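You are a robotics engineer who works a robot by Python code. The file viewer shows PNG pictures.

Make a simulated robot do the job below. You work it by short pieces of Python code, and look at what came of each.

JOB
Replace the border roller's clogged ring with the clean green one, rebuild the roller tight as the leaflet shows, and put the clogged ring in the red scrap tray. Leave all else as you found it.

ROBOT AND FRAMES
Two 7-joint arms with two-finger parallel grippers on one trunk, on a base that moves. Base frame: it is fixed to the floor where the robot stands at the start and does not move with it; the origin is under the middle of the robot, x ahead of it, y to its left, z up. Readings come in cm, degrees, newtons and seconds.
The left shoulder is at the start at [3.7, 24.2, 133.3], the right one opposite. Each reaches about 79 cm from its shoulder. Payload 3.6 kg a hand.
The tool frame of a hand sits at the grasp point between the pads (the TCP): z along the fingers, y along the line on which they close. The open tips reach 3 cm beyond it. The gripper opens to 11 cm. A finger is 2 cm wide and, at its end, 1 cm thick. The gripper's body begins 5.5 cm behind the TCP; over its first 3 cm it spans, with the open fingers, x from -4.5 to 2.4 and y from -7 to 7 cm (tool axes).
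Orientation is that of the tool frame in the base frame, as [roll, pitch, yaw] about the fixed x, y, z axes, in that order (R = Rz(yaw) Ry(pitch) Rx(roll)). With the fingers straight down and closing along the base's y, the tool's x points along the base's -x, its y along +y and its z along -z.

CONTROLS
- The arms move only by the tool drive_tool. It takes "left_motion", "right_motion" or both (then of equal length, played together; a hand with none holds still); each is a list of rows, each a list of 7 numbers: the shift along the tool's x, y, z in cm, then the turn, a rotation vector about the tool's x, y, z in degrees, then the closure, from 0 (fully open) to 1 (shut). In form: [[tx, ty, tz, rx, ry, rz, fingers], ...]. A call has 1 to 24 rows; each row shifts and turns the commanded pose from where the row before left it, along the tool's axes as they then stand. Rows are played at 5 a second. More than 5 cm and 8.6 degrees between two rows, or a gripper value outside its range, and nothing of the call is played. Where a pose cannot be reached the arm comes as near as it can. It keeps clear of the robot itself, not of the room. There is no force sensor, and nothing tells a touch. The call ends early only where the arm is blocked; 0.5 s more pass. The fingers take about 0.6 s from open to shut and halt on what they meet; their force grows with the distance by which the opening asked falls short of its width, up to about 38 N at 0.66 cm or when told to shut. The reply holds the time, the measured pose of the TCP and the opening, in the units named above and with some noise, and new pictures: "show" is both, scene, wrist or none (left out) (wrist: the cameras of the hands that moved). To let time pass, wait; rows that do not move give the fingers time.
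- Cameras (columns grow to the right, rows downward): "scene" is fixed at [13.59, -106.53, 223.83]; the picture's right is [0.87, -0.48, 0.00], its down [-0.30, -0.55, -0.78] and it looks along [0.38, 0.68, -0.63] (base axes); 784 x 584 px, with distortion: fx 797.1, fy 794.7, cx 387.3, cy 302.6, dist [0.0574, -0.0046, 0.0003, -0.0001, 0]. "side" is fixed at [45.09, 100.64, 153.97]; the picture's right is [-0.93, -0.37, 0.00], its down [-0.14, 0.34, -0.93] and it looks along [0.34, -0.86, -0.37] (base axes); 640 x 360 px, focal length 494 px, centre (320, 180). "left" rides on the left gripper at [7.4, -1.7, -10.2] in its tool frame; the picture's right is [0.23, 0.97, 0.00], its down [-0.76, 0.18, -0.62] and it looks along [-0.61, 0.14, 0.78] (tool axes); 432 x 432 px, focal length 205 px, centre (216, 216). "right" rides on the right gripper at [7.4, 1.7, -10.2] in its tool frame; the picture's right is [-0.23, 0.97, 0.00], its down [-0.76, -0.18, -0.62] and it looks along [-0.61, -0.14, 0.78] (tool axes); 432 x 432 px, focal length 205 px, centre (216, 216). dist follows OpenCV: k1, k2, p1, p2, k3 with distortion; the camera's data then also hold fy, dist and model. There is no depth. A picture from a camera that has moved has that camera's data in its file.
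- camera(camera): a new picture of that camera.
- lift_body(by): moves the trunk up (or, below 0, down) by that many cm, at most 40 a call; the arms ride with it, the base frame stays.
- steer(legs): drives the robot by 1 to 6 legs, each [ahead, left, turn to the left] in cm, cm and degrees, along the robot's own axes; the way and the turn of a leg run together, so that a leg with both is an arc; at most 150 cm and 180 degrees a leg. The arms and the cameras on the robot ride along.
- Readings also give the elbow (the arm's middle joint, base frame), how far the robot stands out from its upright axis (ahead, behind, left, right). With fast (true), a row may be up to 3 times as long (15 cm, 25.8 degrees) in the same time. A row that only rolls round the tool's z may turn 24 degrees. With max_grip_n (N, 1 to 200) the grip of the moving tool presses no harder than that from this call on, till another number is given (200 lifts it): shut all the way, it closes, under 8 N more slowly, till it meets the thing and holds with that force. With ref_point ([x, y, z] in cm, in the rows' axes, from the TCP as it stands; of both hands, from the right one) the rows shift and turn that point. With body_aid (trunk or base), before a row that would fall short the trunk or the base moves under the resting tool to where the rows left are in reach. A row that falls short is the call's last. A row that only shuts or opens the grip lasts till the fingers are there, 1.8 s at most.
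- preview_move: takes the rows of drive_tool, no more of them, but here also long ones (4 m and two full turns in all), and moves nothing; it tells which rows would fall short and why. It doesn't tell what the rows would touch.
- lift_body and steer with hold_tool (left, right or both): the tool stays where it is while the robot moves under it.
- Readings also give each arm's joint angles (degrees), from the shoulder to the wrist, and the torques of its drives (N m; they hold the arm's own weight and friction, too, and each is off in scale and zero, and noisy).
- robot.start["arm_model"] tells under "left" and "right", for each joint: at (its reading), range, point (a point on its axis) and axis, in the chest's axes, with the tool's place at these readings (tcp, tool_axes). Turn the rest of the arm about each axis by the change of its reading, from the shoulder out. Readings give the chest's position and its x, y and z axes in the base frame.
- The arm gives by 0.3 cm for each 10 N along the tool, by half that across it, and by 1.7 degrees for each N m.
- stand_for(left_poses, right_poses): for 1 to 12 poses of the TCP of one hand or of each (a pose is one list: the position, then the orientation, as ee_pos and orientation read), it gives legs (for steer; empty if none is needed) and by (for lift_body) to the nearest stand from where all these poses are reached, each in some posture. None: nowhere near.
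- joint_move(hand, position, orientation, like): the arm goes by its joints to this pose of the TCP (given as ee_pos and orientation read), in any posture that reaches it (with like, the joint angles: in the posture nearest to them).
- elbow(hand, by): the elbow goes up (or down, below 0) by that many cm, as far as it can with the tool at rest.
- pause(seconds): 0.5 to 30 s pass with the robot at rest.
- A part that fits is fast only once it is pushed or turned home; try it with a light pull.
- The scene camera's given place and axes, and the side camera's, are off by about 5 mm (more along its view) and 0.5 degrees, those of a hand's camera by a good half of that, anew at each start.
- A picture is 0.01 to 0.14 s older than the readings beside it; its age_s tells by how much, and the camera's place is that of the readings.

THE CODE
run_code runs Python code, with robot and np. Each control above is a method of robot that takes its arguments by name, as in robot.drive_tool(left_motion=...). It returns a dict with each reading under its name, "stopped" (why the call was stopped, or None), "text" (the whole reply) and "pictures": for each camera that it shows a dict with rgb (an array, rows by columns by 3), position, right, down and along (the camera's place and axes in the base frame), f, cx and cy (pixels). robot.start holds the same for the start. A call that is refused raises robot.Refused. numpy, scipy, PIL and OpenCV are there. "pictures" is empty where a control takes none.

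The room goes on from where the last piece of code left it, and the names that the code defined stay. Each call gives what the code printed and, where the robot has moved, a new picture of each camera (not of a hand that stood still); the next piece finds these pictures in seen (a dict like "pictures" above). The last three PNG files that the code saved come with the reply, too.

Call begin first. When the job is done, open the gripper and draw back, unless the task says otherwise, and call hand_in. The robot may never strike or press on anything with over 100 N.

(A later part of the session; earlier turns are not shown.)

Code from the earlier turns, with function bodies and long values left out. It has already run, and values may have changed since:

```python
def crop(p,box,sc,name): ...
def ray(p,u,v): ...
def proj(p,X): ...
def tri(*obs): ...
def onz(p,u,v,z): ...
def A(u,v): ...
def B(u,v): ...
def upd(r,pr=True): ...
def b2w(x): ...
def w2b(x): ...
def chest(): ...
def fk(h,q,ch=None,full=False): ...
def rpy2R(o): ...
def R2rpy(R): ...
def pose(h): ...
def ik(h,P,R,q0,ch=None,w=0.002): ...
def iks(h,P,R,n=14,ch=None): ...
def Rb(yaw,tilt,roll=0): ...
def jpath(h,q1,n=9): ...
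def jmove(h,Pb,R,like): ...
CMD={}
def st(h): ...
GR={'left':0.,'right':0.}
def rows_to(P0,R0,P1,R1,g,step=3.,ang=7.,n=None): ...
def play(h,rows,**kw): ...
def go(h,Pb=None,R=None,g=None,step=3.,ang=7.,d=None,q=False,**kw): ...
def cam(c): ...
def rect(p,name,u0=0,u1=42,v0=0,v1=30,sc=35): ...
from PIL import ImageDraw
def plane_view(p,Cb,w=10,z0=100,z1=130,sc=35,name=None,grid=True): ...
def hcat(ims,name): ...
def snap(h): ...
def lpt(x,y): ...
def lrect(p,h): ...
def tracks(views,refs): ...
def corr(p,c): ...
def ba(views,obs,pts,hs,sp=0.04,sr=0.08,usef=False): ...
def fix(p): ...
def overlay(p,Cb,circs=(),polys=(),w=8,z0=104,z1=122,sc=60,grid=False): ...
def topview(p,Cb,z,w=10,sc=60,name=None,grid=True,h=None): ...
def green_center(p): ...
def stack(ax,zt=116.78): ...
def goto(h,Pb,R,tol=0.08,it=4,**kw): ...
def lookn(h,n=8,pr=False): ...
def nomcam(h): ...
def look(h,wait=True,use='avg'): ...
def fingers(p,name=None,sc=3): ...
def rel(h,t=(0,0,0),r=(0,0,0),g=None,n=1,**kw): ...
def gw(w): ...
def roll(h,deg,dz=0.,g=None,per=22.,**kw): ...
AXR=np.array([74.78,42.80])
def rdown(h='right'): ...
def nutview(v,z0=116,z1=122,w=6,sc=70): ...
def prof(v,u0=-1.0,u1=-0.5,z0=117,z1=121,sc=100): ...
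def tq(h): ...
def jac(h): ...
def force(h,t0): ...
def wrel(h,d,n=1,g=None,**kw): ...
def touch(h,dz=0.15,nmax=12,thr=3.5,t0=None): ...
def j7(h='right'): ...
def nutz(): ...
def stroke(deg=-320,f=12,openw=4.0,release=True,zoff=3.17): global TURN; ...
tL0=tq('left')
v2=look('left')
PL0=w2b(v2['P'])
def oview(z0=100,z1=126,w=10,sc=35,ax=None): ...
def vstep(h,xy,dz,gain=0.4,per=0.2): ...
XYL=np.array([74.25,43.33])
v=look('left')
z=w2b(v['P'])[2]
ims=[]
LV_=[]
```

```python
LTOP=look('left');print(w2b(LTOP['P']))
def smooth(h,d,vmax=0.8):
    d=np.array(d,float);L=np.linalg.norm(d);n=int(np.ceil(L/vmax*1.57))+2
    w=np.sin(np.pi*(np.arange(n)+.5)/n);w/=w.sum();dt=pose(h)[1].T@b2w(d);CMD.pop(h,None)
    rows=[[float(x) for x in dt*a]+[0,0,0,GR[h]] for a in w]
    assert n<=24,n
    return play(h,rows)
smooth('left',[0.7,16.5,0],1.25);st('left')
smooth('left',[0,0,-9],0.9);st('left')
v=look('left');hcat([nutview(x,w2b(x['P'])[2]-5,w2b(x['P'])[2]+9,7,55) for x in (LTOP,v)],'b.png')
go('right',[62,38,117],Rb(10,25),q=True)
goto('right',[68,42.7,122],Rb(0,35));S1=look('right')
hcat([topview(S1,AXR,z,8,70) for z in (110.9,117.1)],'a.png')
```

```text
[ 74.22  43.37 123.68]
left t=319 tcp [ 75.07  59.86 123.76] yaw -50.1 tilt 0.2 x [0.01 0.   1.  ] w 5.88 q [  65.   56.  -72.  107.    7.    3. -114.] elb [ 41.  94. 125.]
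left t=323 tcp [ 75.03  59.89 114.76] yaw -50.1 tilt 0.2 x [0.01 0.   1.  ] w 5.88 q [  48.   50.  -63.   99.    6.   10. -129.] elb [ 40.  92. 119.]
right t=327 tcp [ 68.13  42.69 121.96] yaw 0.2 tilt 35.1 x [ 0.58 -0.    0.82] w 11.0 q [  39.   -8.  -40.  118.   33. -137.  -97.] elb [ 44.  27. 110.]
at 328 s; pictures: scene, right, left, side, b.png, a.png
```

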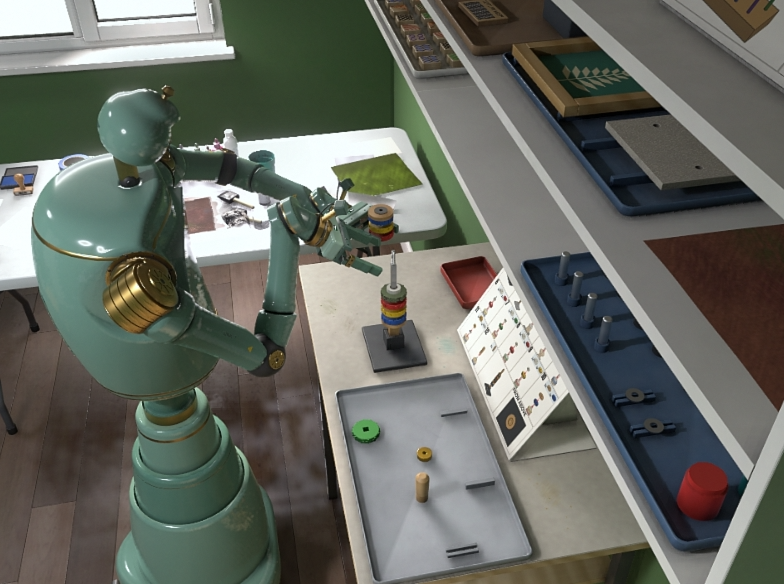

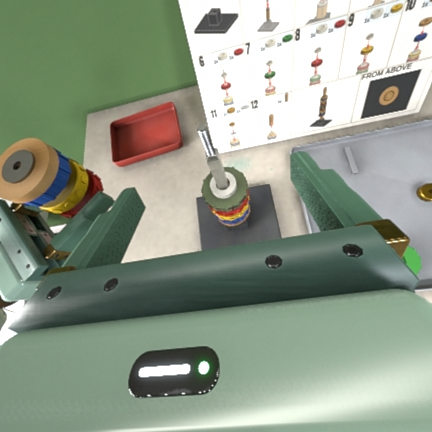

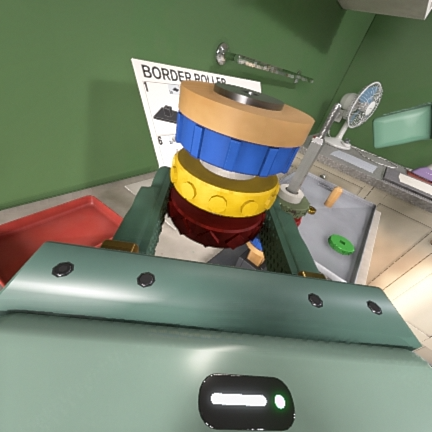

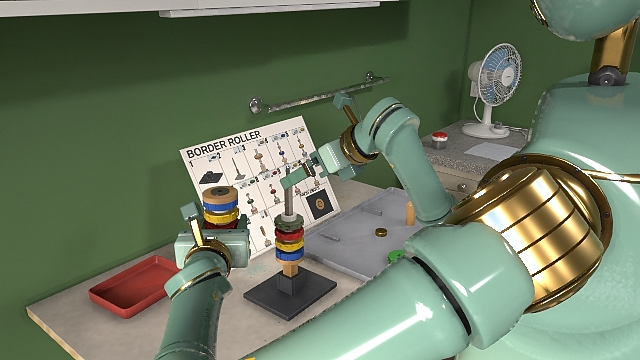

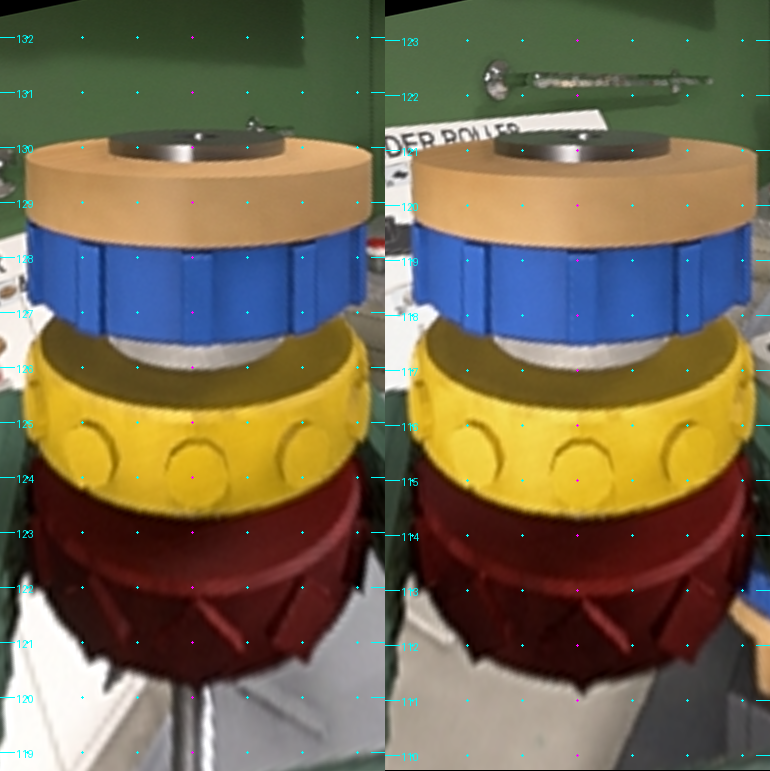

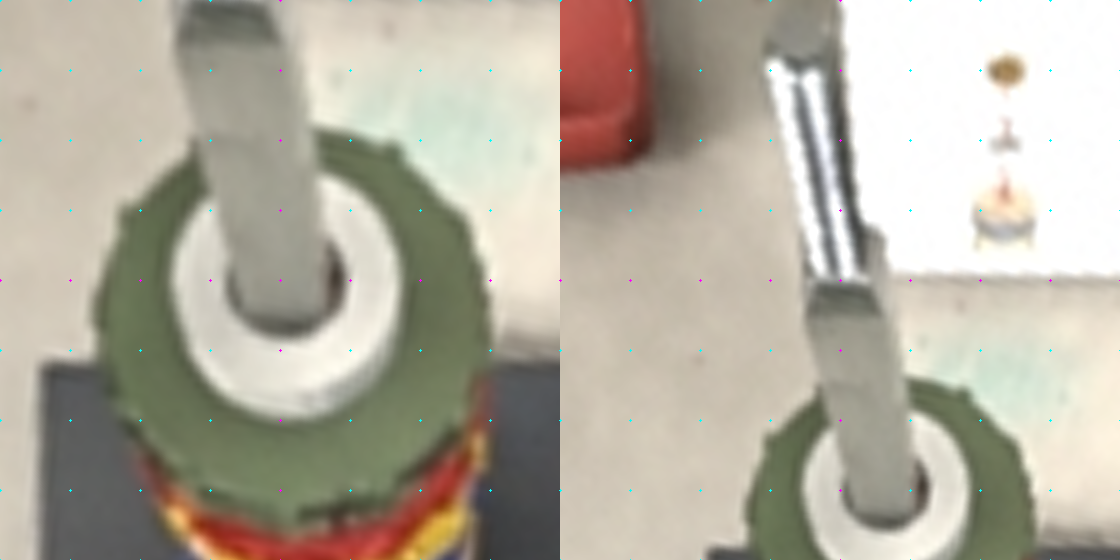

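```python
YAW=15;RR=Rb(YAW,35);dR=np.array([np.cos(np.radians(YAW)),np.sin(np.radians(YAW)),0]);HC=1.65
AXS=np.array([74.8,42.72])
go('right',np.r_[AXS,118]-9*dR,RR,g=gw(8.5))
upd(robot.elbow(hand='right',by=12));st('right');CMD.clear()
go('right',np.r_[AXS,111.35]-8*dR,RR,q=True)
goto('right',np.r_[AXS,111.35]-HC*dR,RR,step=1.5)
S2=look('right');C=(w2b(S2['P'])+HC*dR);print(C)
def ringtop(v,C,z,w=8,sc=70,r=(2.85,),sq=None):
    im=topview(v,C,z,w,sc);dr=ImageDraw.Draw(im)
    for rr in r:
        for a in np.linspace(0,2*np.pi,48):
            x,y=(w/2+rr*np.cos(a))*sc,(w/2+rr*np.sin(a))*sc;dr.ellipse([x-1,y-1,x+1,y+1],fill='red')
    if sq: dr.rectangle([(w/2-sq/2)*sc,(w/2-sq/2)*sc,(w/2+sq/2)*sc,(w/2+sq/2)*sc],outline='red')
    return im
hcat([ringtop(S2,C,110.0),ringtop(S2,C,110.87,r=(1.6,)),ringtop(S2,C,117.1,r=(),sq=1.2)],'a.png')
```

```text
right t=329 tcp [ 66.17  40.31 118.08] yaw 15.1 tilt 34.7 x [0.55 0.15 0.82] w 9.66 q [  34.    9.  -40.  128.   42. -120. -108.] elb [ 42.  18. 108.]
right t=330 tcp [ 66.17  40.36 118.04] yaw 14.6 tilt 34.9 x [0.55 0.15 0.82] w 8.51 q [  62.   28.  -68.  128.   55. -112.  -78.] elb [ 49.   9. 120.]
right t=335 tcp [ 73.14  42.44 111.44] yaw 15.0 tilt 35.2 x [0.56 0.14 0.82] w 8.51 q [ 61.  24. -74. 108.  40. -89. -88.] elb [ 49.  11. 119.]
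[ 74.73  42.78 111.41]
at 335 s; pictures: scene, right, side, a.png
```

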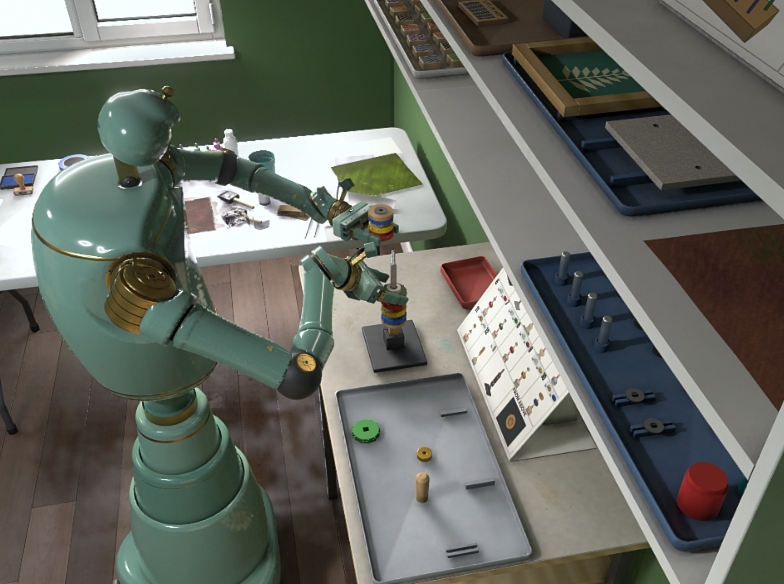

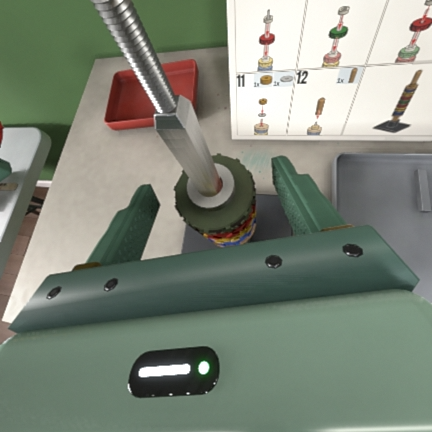

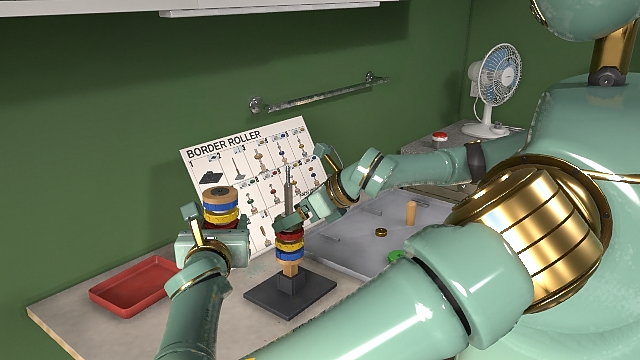

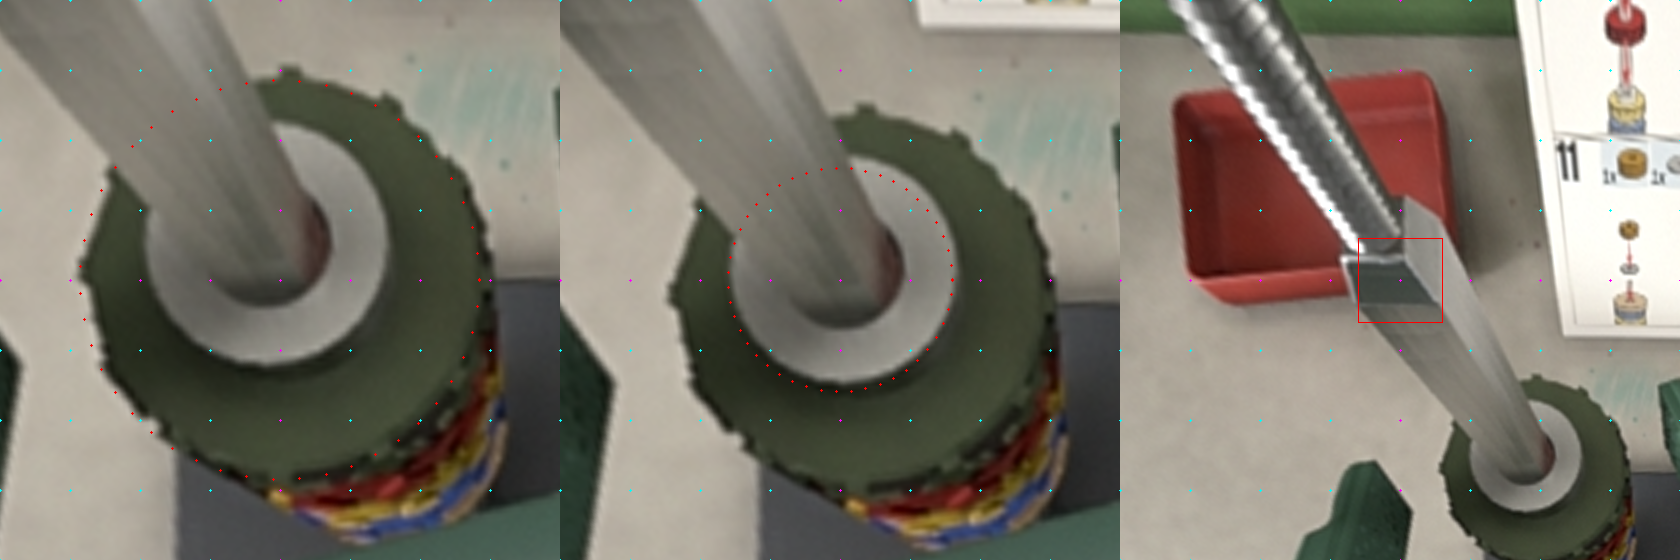

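```python
wrel('right',[0.08,-0.09,-0.08]);tR0=tq('right')
rel('right',g=gw(6.5));rel('right',g=1,max_grip_n=6);rel('right',g=1,max_grip_n=22);st('right');print(force('right',tR0))
S3=look('right');PR0=w2b(S3['P']);print(PR0);XYR=np.r_[AXS,0][:2]-HC*dR[:2]+[0.0,0.0];print(XYR)
def lview(z0=104,z1=124,w=8,sc=40):
    o=look('left',False);return overlay(o,AXS,[],w=w,z0=z0,z1=z1,sc=sc,grid=True)
ims=[lview()];RV=[S3]
for d in (0.4,0.8,0.8,0.8):
    vstep('right',XYR,d);print(w2b(pose('right')[0]),force('right',tR0));ims.append(lview())
RV.append(look('right'))
hcat(ims,'a.png');hcat([ringtop(v,w2b(v['P'])+HC*dR,w2b(v['P'])[2]-1.33) for v in RV],'b.png')
```

```text
right t=339 tcp [ 73.23  42.27 111.3 ] yaw 15.2 tilt 35.3 x [0.56 0.15 0.82] w 5.86 q [ 61.  24. -74. 108.  40. -89. -88.] elb [ 49.  11. 119.]
[0.05 0.17 0.48]
[ 73.25  42.32 111.31]
[73.21 42.29]
[ 73.14  42.46 111.75] [-2.49 -0.68  2.21]
[ 73.22  42.35 112.41] [0.48 0.17 1.58]
[ 73.16  42.17 113.24] [-0.74 -0.88  1.64]
[ 73.2   42.42 114.15] [0.12 0.06 1.06]
at 344 s; pictures: scene, right, side, a.png, b.png
```

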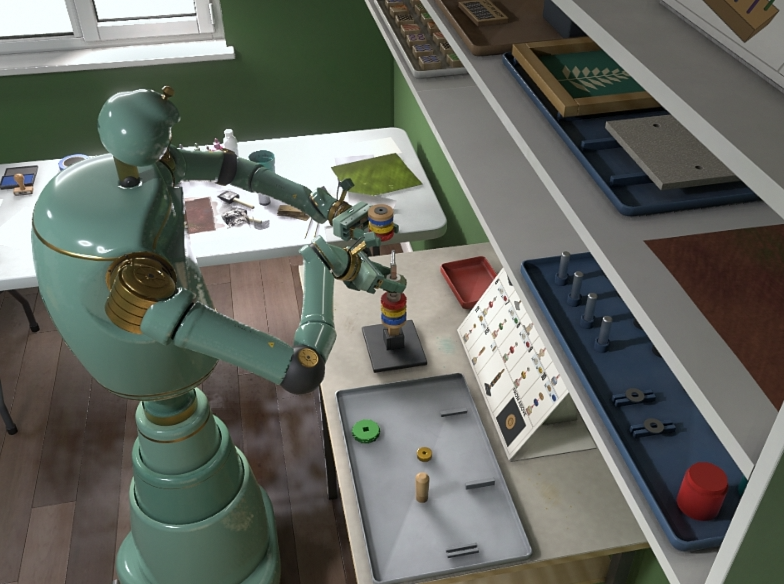

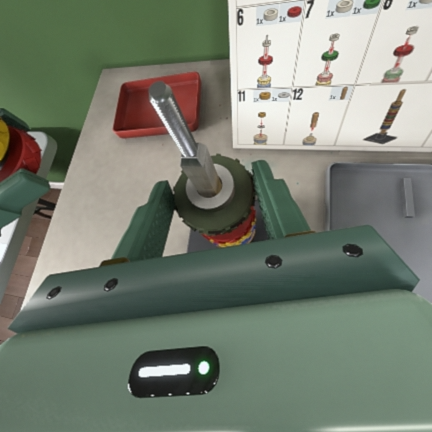

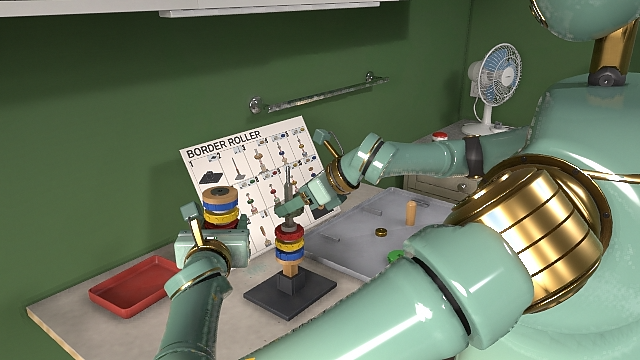

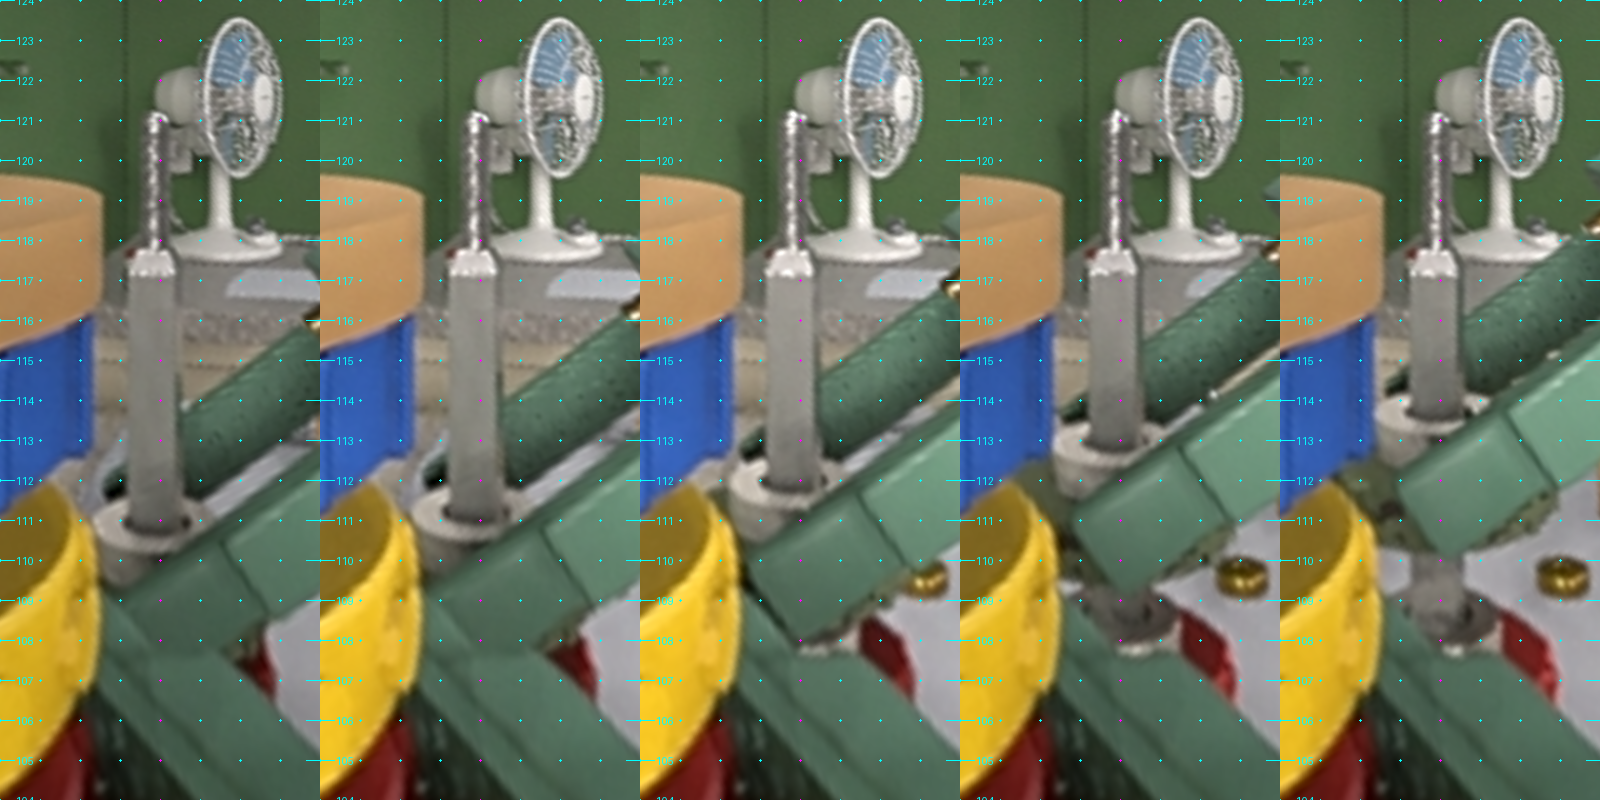

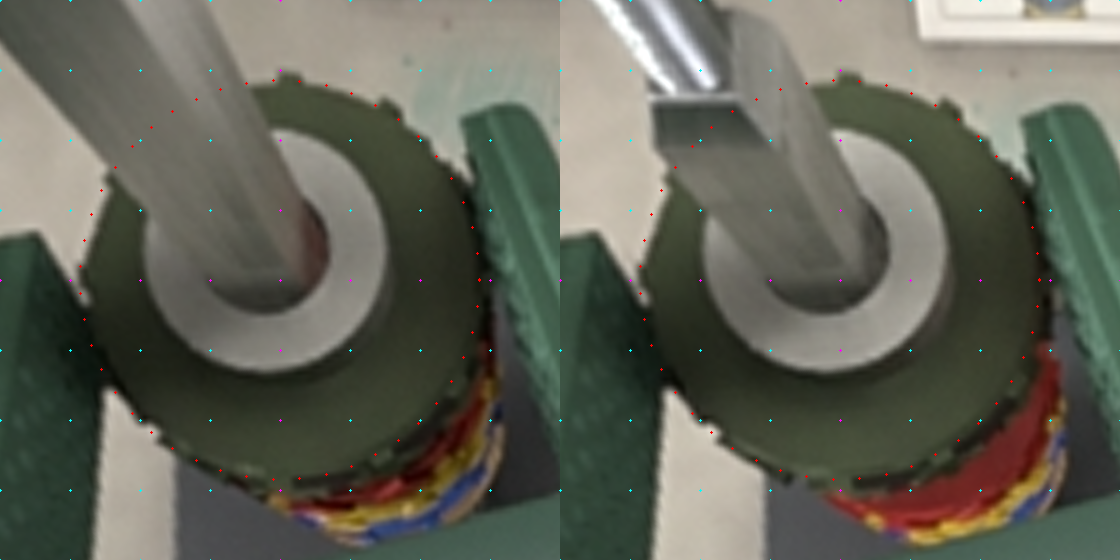

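```python
ims=[];REF=[]
for i in range(12):
    vstep('right',XYR+[0,0.03],0.95);print(w2b(pose('right')[0]),force('right',tR0))
    if i%2: ims.append(lview(108,128,6,40));REF.append(look('right'))
hcat(ims,'a.png');hcat([ringtop(v,w2b(v['P'])+HC*dR,w2b(v['P'])[2]-1.33,7,40) for v in REF],'b.png')
```

```text
[ 73.32  42.27 115.  ] [0.49 0.02 1.02]
[ 73.13  42.33 115.99] [1.5  0.52 0.66]
[ 73.15  42.27 116.91] [0.07 0.04 1.31]
[ 73.06  42.38 117.91] [ 0.4  -0.61  1.24]
[ 73.24  42.43 118.91] [1.97 0.83 0.51]
[ 73.26  42.27 119.66] [ 0.56 -0.09  1.43]
[ 73.21  42.18 120.65] [2.46 1.07 0.71]
[ 73.2   42.28 121.7 ] [2.34 0.59 0.58]
[ 73.14  42.41 122.66] [2.73 1.4  1.05]
[ 73.23  42.28 123.44] [2.63 0.98 0.58]
[ 73.18  42.21 124.61] [2.3  0.74 0.68]
[ 73.31  42.27 125.65] [1.71 0.13 0.82]
at 361 s; pictures: scene, right, side, a.png, b.png
```

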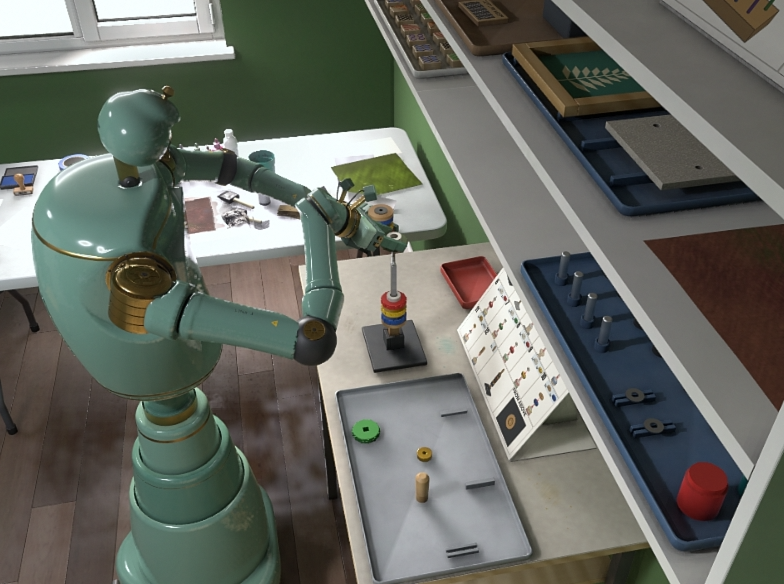

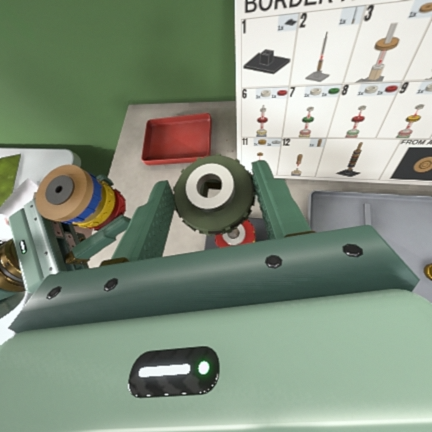

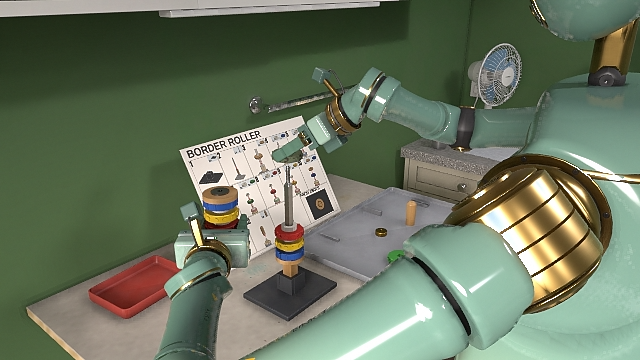

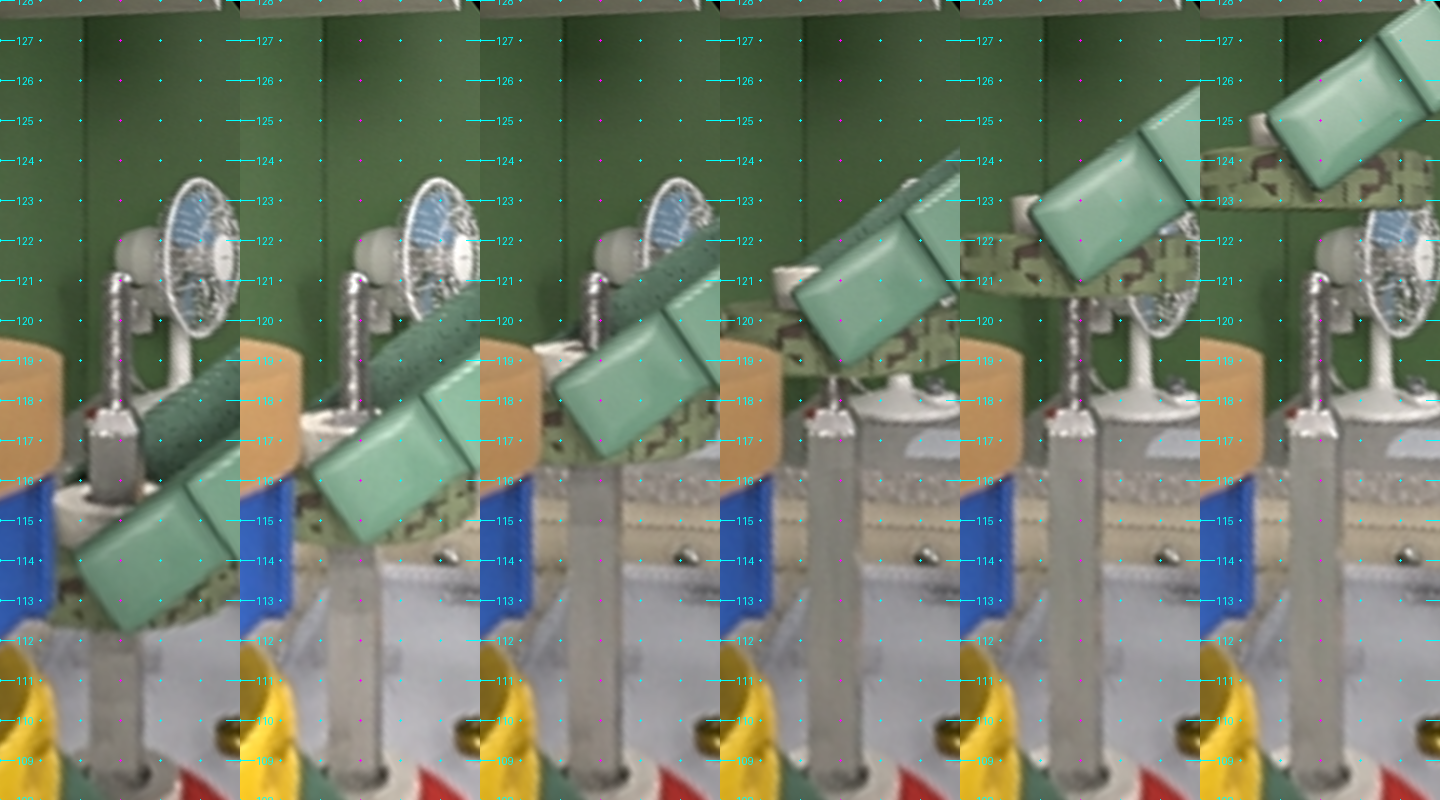

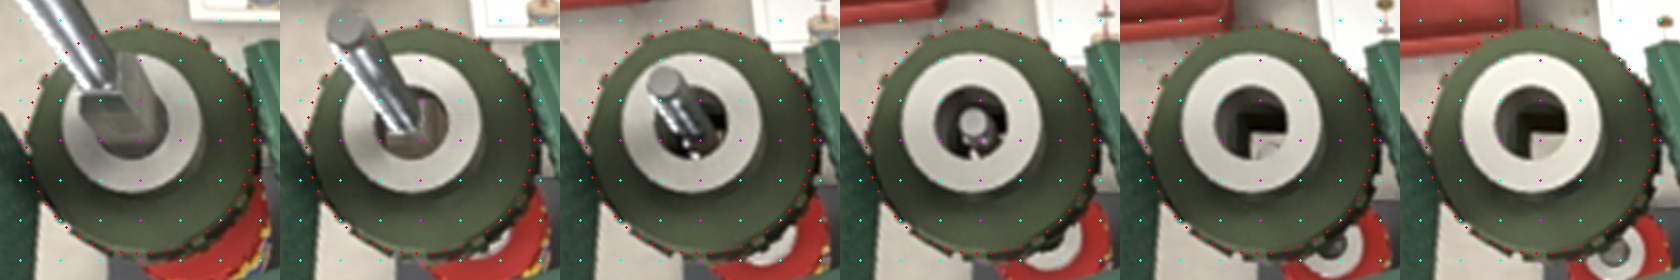

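```python
CLOG=np.array([73.,22.])
p=w2b(pose('right')[0]);tgt=np.r_[CLOG,0]-HC*dR
smooth('right',[tgt[0]-p[0],tgt[1]-p[1],0],1.6)
smooth('right',[0,0,-26],2.0);st('right')
p=w2b(pose('right')[0]);smooth('right',[tgt[0]-p[0],tgt[1]-p[1],95.9-p[2]],0.6);st('right')
v=look('right');ringtop(v,w2b(v['P'])+HC*dR,w2b(v['P'])[2]-1.33).save('b.png')
wrel('right',[0,0,-0.3],2);print(touch('right',0.1,10,2.5))
```

```text
right t=370 tcp [71.32 21.58 99.5 ] yaw 15.2 tilt 35.3 x [0.56 0.15 0.82] w 5.86 q [  34.   53.  -60.  108.   21.  -48. -110.] elb [ 36.  -2. 117.]
right t=373 tcp [71.43 21.66 95.86] yaw 15.1 tilt 35.3 x [0.56 0.15 0.82] w 5.86 q [  32.   50.  -60.  102.   15.  -42. -109.] elb [ 36.  -1. 115.]
0 [71.59 21.6  95.51] [ 2.35  1.1  -0.76]
1 [71.56 21.64 95.35] [ 1.71  0.98 -1.45]
2 [71.55 21.7  95.29] [ 1.15  0.35 -0.22]
3 [71.5  21.6  95.11] [-1.15 -0.02  0.57]
4 [71.49 21.61 95.11] [ 3.19  1.12 -3.04]
True
at 377 s; pictures: scene, right, side, b.png
```

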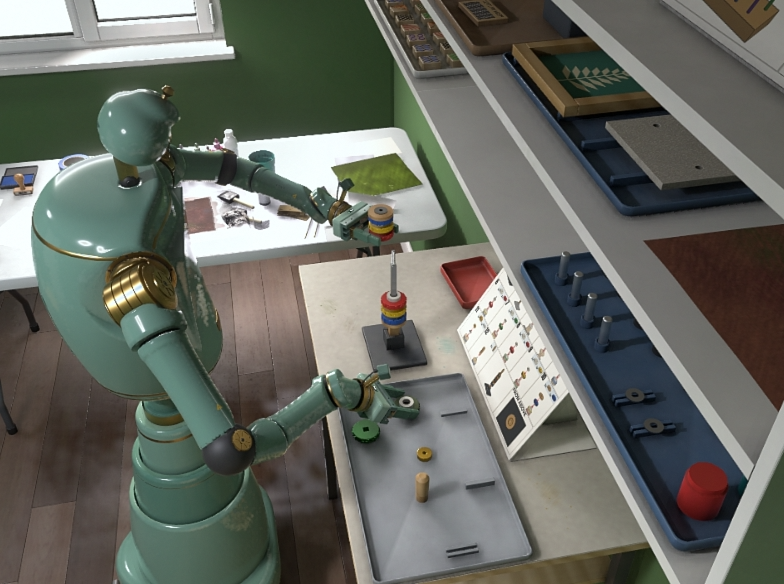

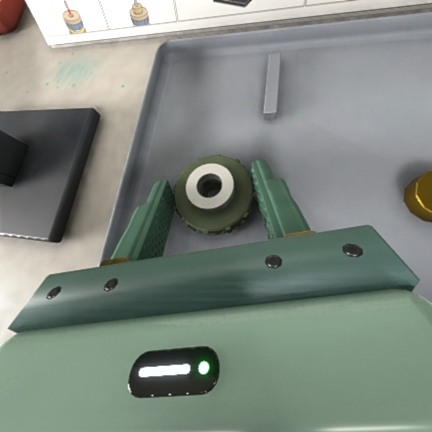

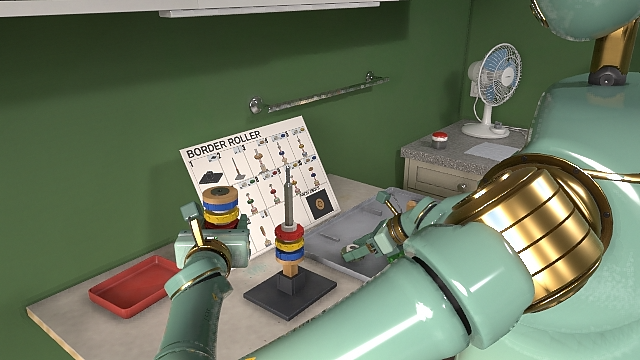

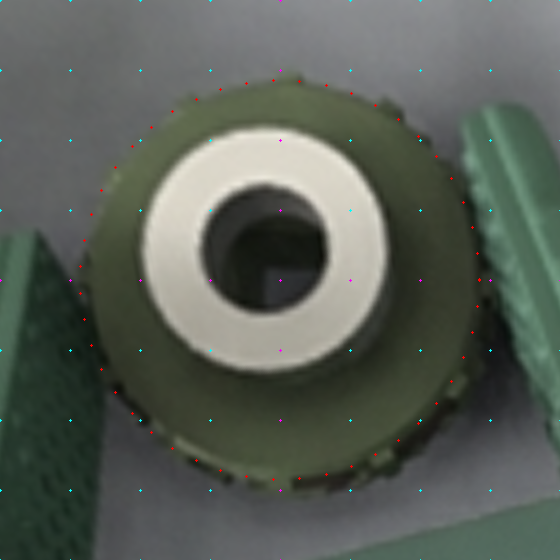

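```python
CLOG=(w2b(pose('right')[0])+HC*dR)[:2];print(CLOG)
wrel('right',[0,0,0.07]);rel('right',g=gw(6.3));rel('right',g=gw(7.2))
wrel('right',[0,0,5],4);rel('right',g=gw(8))
GRN=np.array([62.97,16.72])
go('right',np.r_[GRN,100]-HC*dR,RR,q=True)
goto('right',np.r_[GRN,97]-HC*dR,RR,step=1.5)
v=look('right');C=w2b(v['P'])+HC*dR;print(C)
ringtop(v,C,93.83,sq=1.25).save('b.png')
```

```text
[73.08 22.03]
right t=384 tcp [61.3  16.28 96.96] yaw 14.9 tilt 35.0 x [0.55 0.15 0.82] w 7.99 q [ 13.  68. -53. 120.  -0. -40. -94.] elb [ 28.  -7. 120.]
[62.93 16.67 96.95]
at 384 s; pictures: scene, right, side, b.png
```

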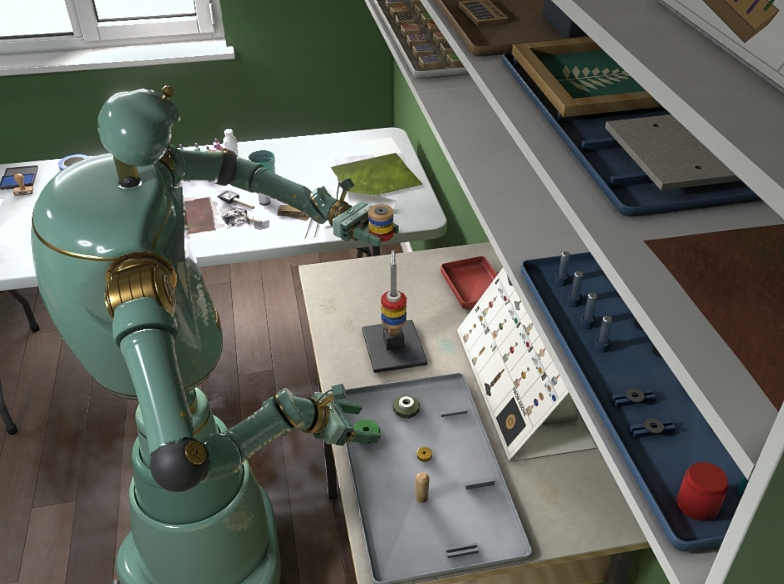

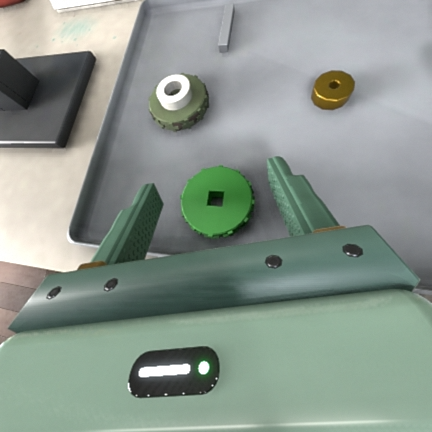

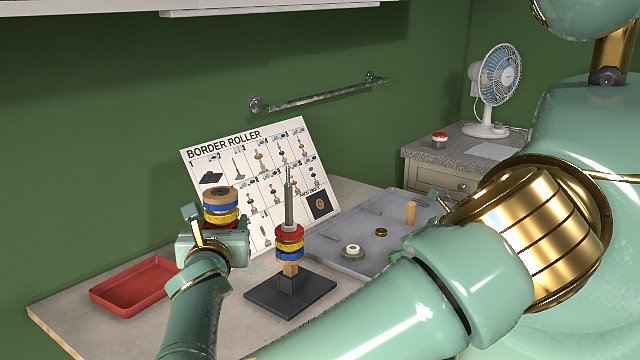

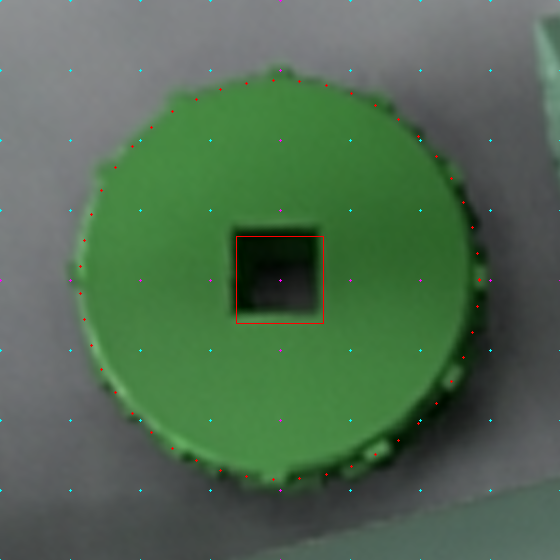

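```python
p=w2b(v['P']);t0=tq('right')
wrel('right',[0.12,0.06,95.25-p[2]],5);st('right');print(force('right',t0))
v=look('right');ims=[ringtop(v,w2b(v['P'])+HC*dR,93.83,sq=1.25)]
rel('right',g=gw(6.5));rel('right',g=1,max_grip_n=6);rel('right',g=1,max_grip_n=22);st('right');print(force('right',t0))
v=look('right');DZG=w2b(v['P'])[2]-93.83;print(DZG);ims.append(ringtop(v,w2b(v['P'])+HC*dR,93.83,sq=1.25))
wrel('right',[0,0,3],6);v=look('right');st('right');ims.append(ringtop(v,w2b(v['P'])+HC*dR,w2b(v['P'])[2]-DZG,sq=1.25))
hcat(ims,'b.png')
```

```text
right t=386 tcp [61.42 16.31 95.32] yaw 14.9 tilt 35.0 x [0.55 0.15 0.82] w 7.99 q [ 12.  66. -53. 117.  -4. -39. -94.] elb [ 28.  -6. 119.]
[-0.15  0.46 -0.03]
right t=389 tcp [61.32 16.44 95.2 ] yaw 14.9 tilt 34.8 x [0.55 0.15 0.82] w 5.85 q [ 12.  65. -53. 117.  -4. -39. -94.] elb [ 28.  -6. 119.]
[-0.02  0.53 -0.67]
1.4744901494773899
right t=391 tcp [61.37 16.35 98.27] yaw 14.9 tilt 34.9 x [0.55 0.15 0.82] w 5.85 q [ 14.  69. -53. 122.   2. -42. -95.] elb [ 28.  -7. 121.]
at 391 s; pictures: scene, right, side, b.png
```

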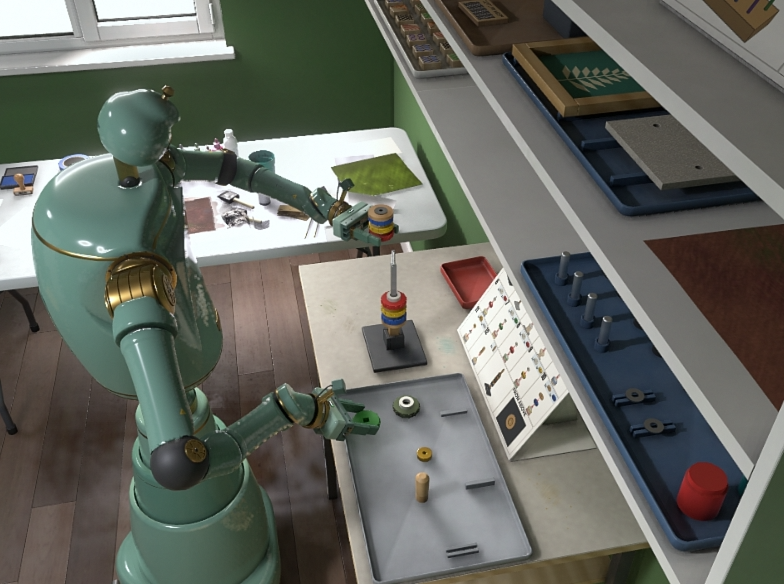

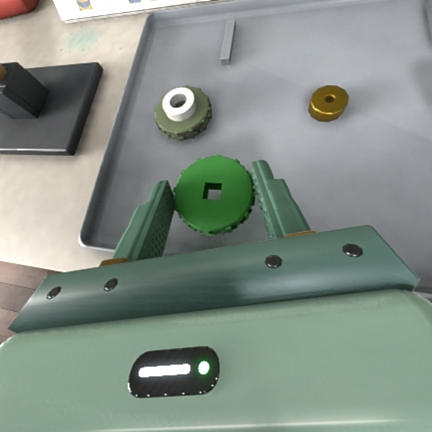

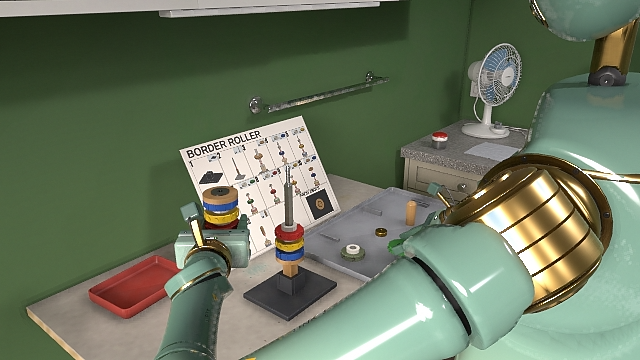

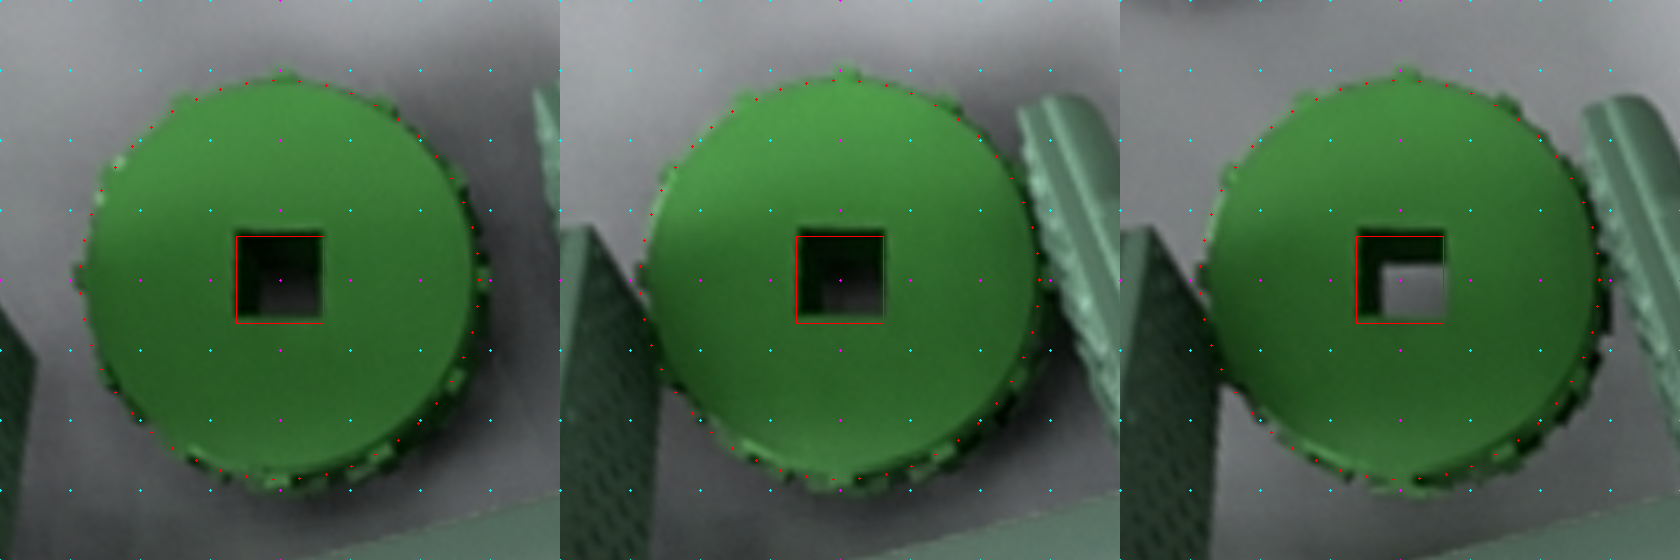

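```python
XYG=np.array([73.15,42.31])
go('right',[64,20,112],RR,q=True)
go('right',[70,32,126],RR,q=True)
goto('right',[*XYG,125.2],RR,step=2)
def gview(v,dz=None,r=(2.85,),sq=1.25,w=7,sc=60): return ringtop(v,w2b(v['P'])+HC*dR,w2b(v['P'])[2]-(DZG if dz is None else dz),w,sc,r=r,sq=sq)
v=look('right');print(w2b(v['P']))
hcat([lview(114,128,8,50),gview(v),ringtop(v,w2b(v['P'])+HC*dR,108.6,10,50,r=(1.6,)),ringtop(REF[-1],w2b(REF[-1]['P'])+HC*dR,108.6,10,50,r=(1.6,))],'a.png')
```

```text
right t=400 tcp [ 73.24  42.49 125.25] yaw 15.3 tilt 35.0 x [0.55 0.15 0.82] w 5.82 q [  71.   20.  -61.  112.   63. -108.  -89.] elb [ 52.  13. 124.]
[ 73.26  42.43 125.14]
at 401 s; pictures: scene, right, side, a.png
```

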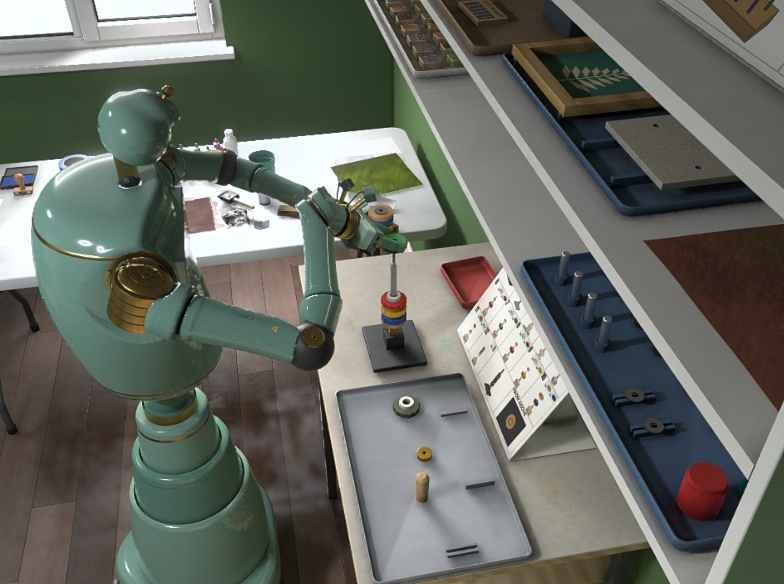

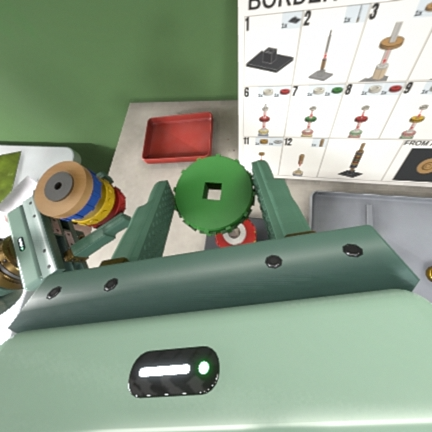

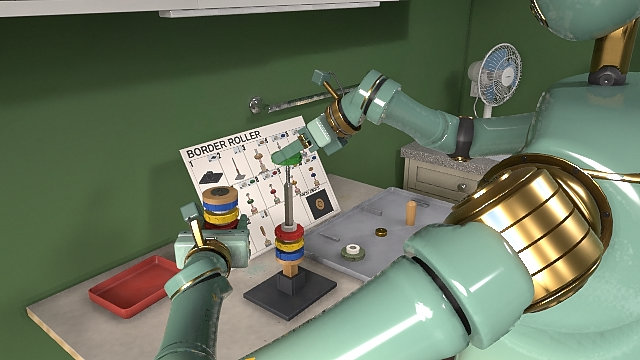

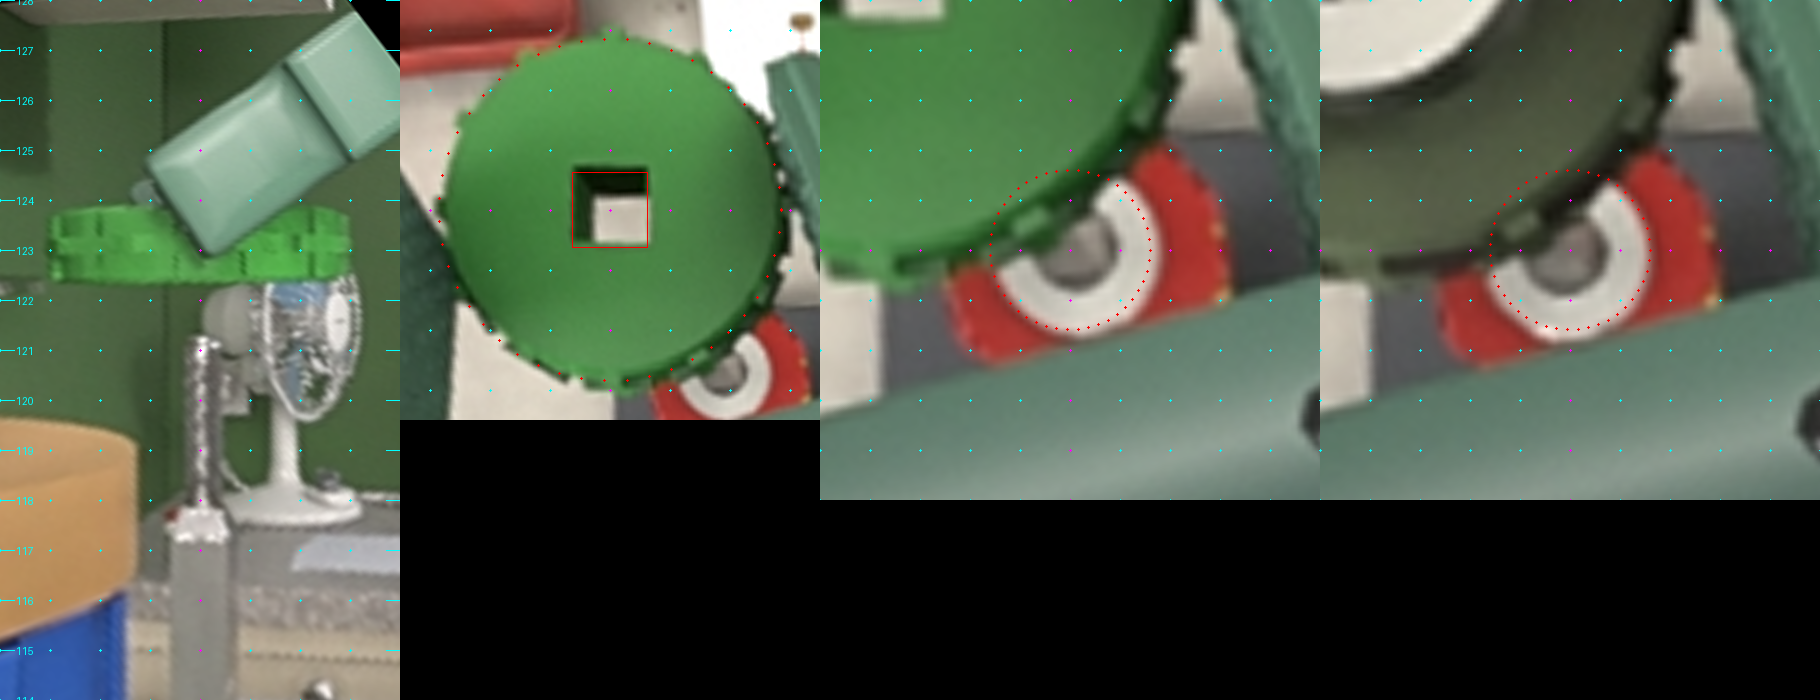

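```python
wrel('right',[-0.06,-0.12,-0.5],2);t0=tq('right');ims=[]
for i in range(4):
    vstep('right',XYG,-0.55);print(w2b(pose('right')[0]),force('right',t0))
    if force('right',t0)[2]<-4:break
    if i%2: v=look('right');ims+=[lview(114,126,8,40),gview(v,sc=70)]
hcat(ims,'a.png')
```

```text
[ 73.27  42.24 124.09] [-1.06 -0.09  0.51]
[ 73.1   42.36 123.46] [-2.21 -0.2   0.92]
[ 73.28  42.34 122.98] [-1.86 -0.46  0.8 ]
[ 73.34  42.38 122.38] [-0.67 -0.01  0.47]
at 405 s; pictures: scene, right, side, a.png
```

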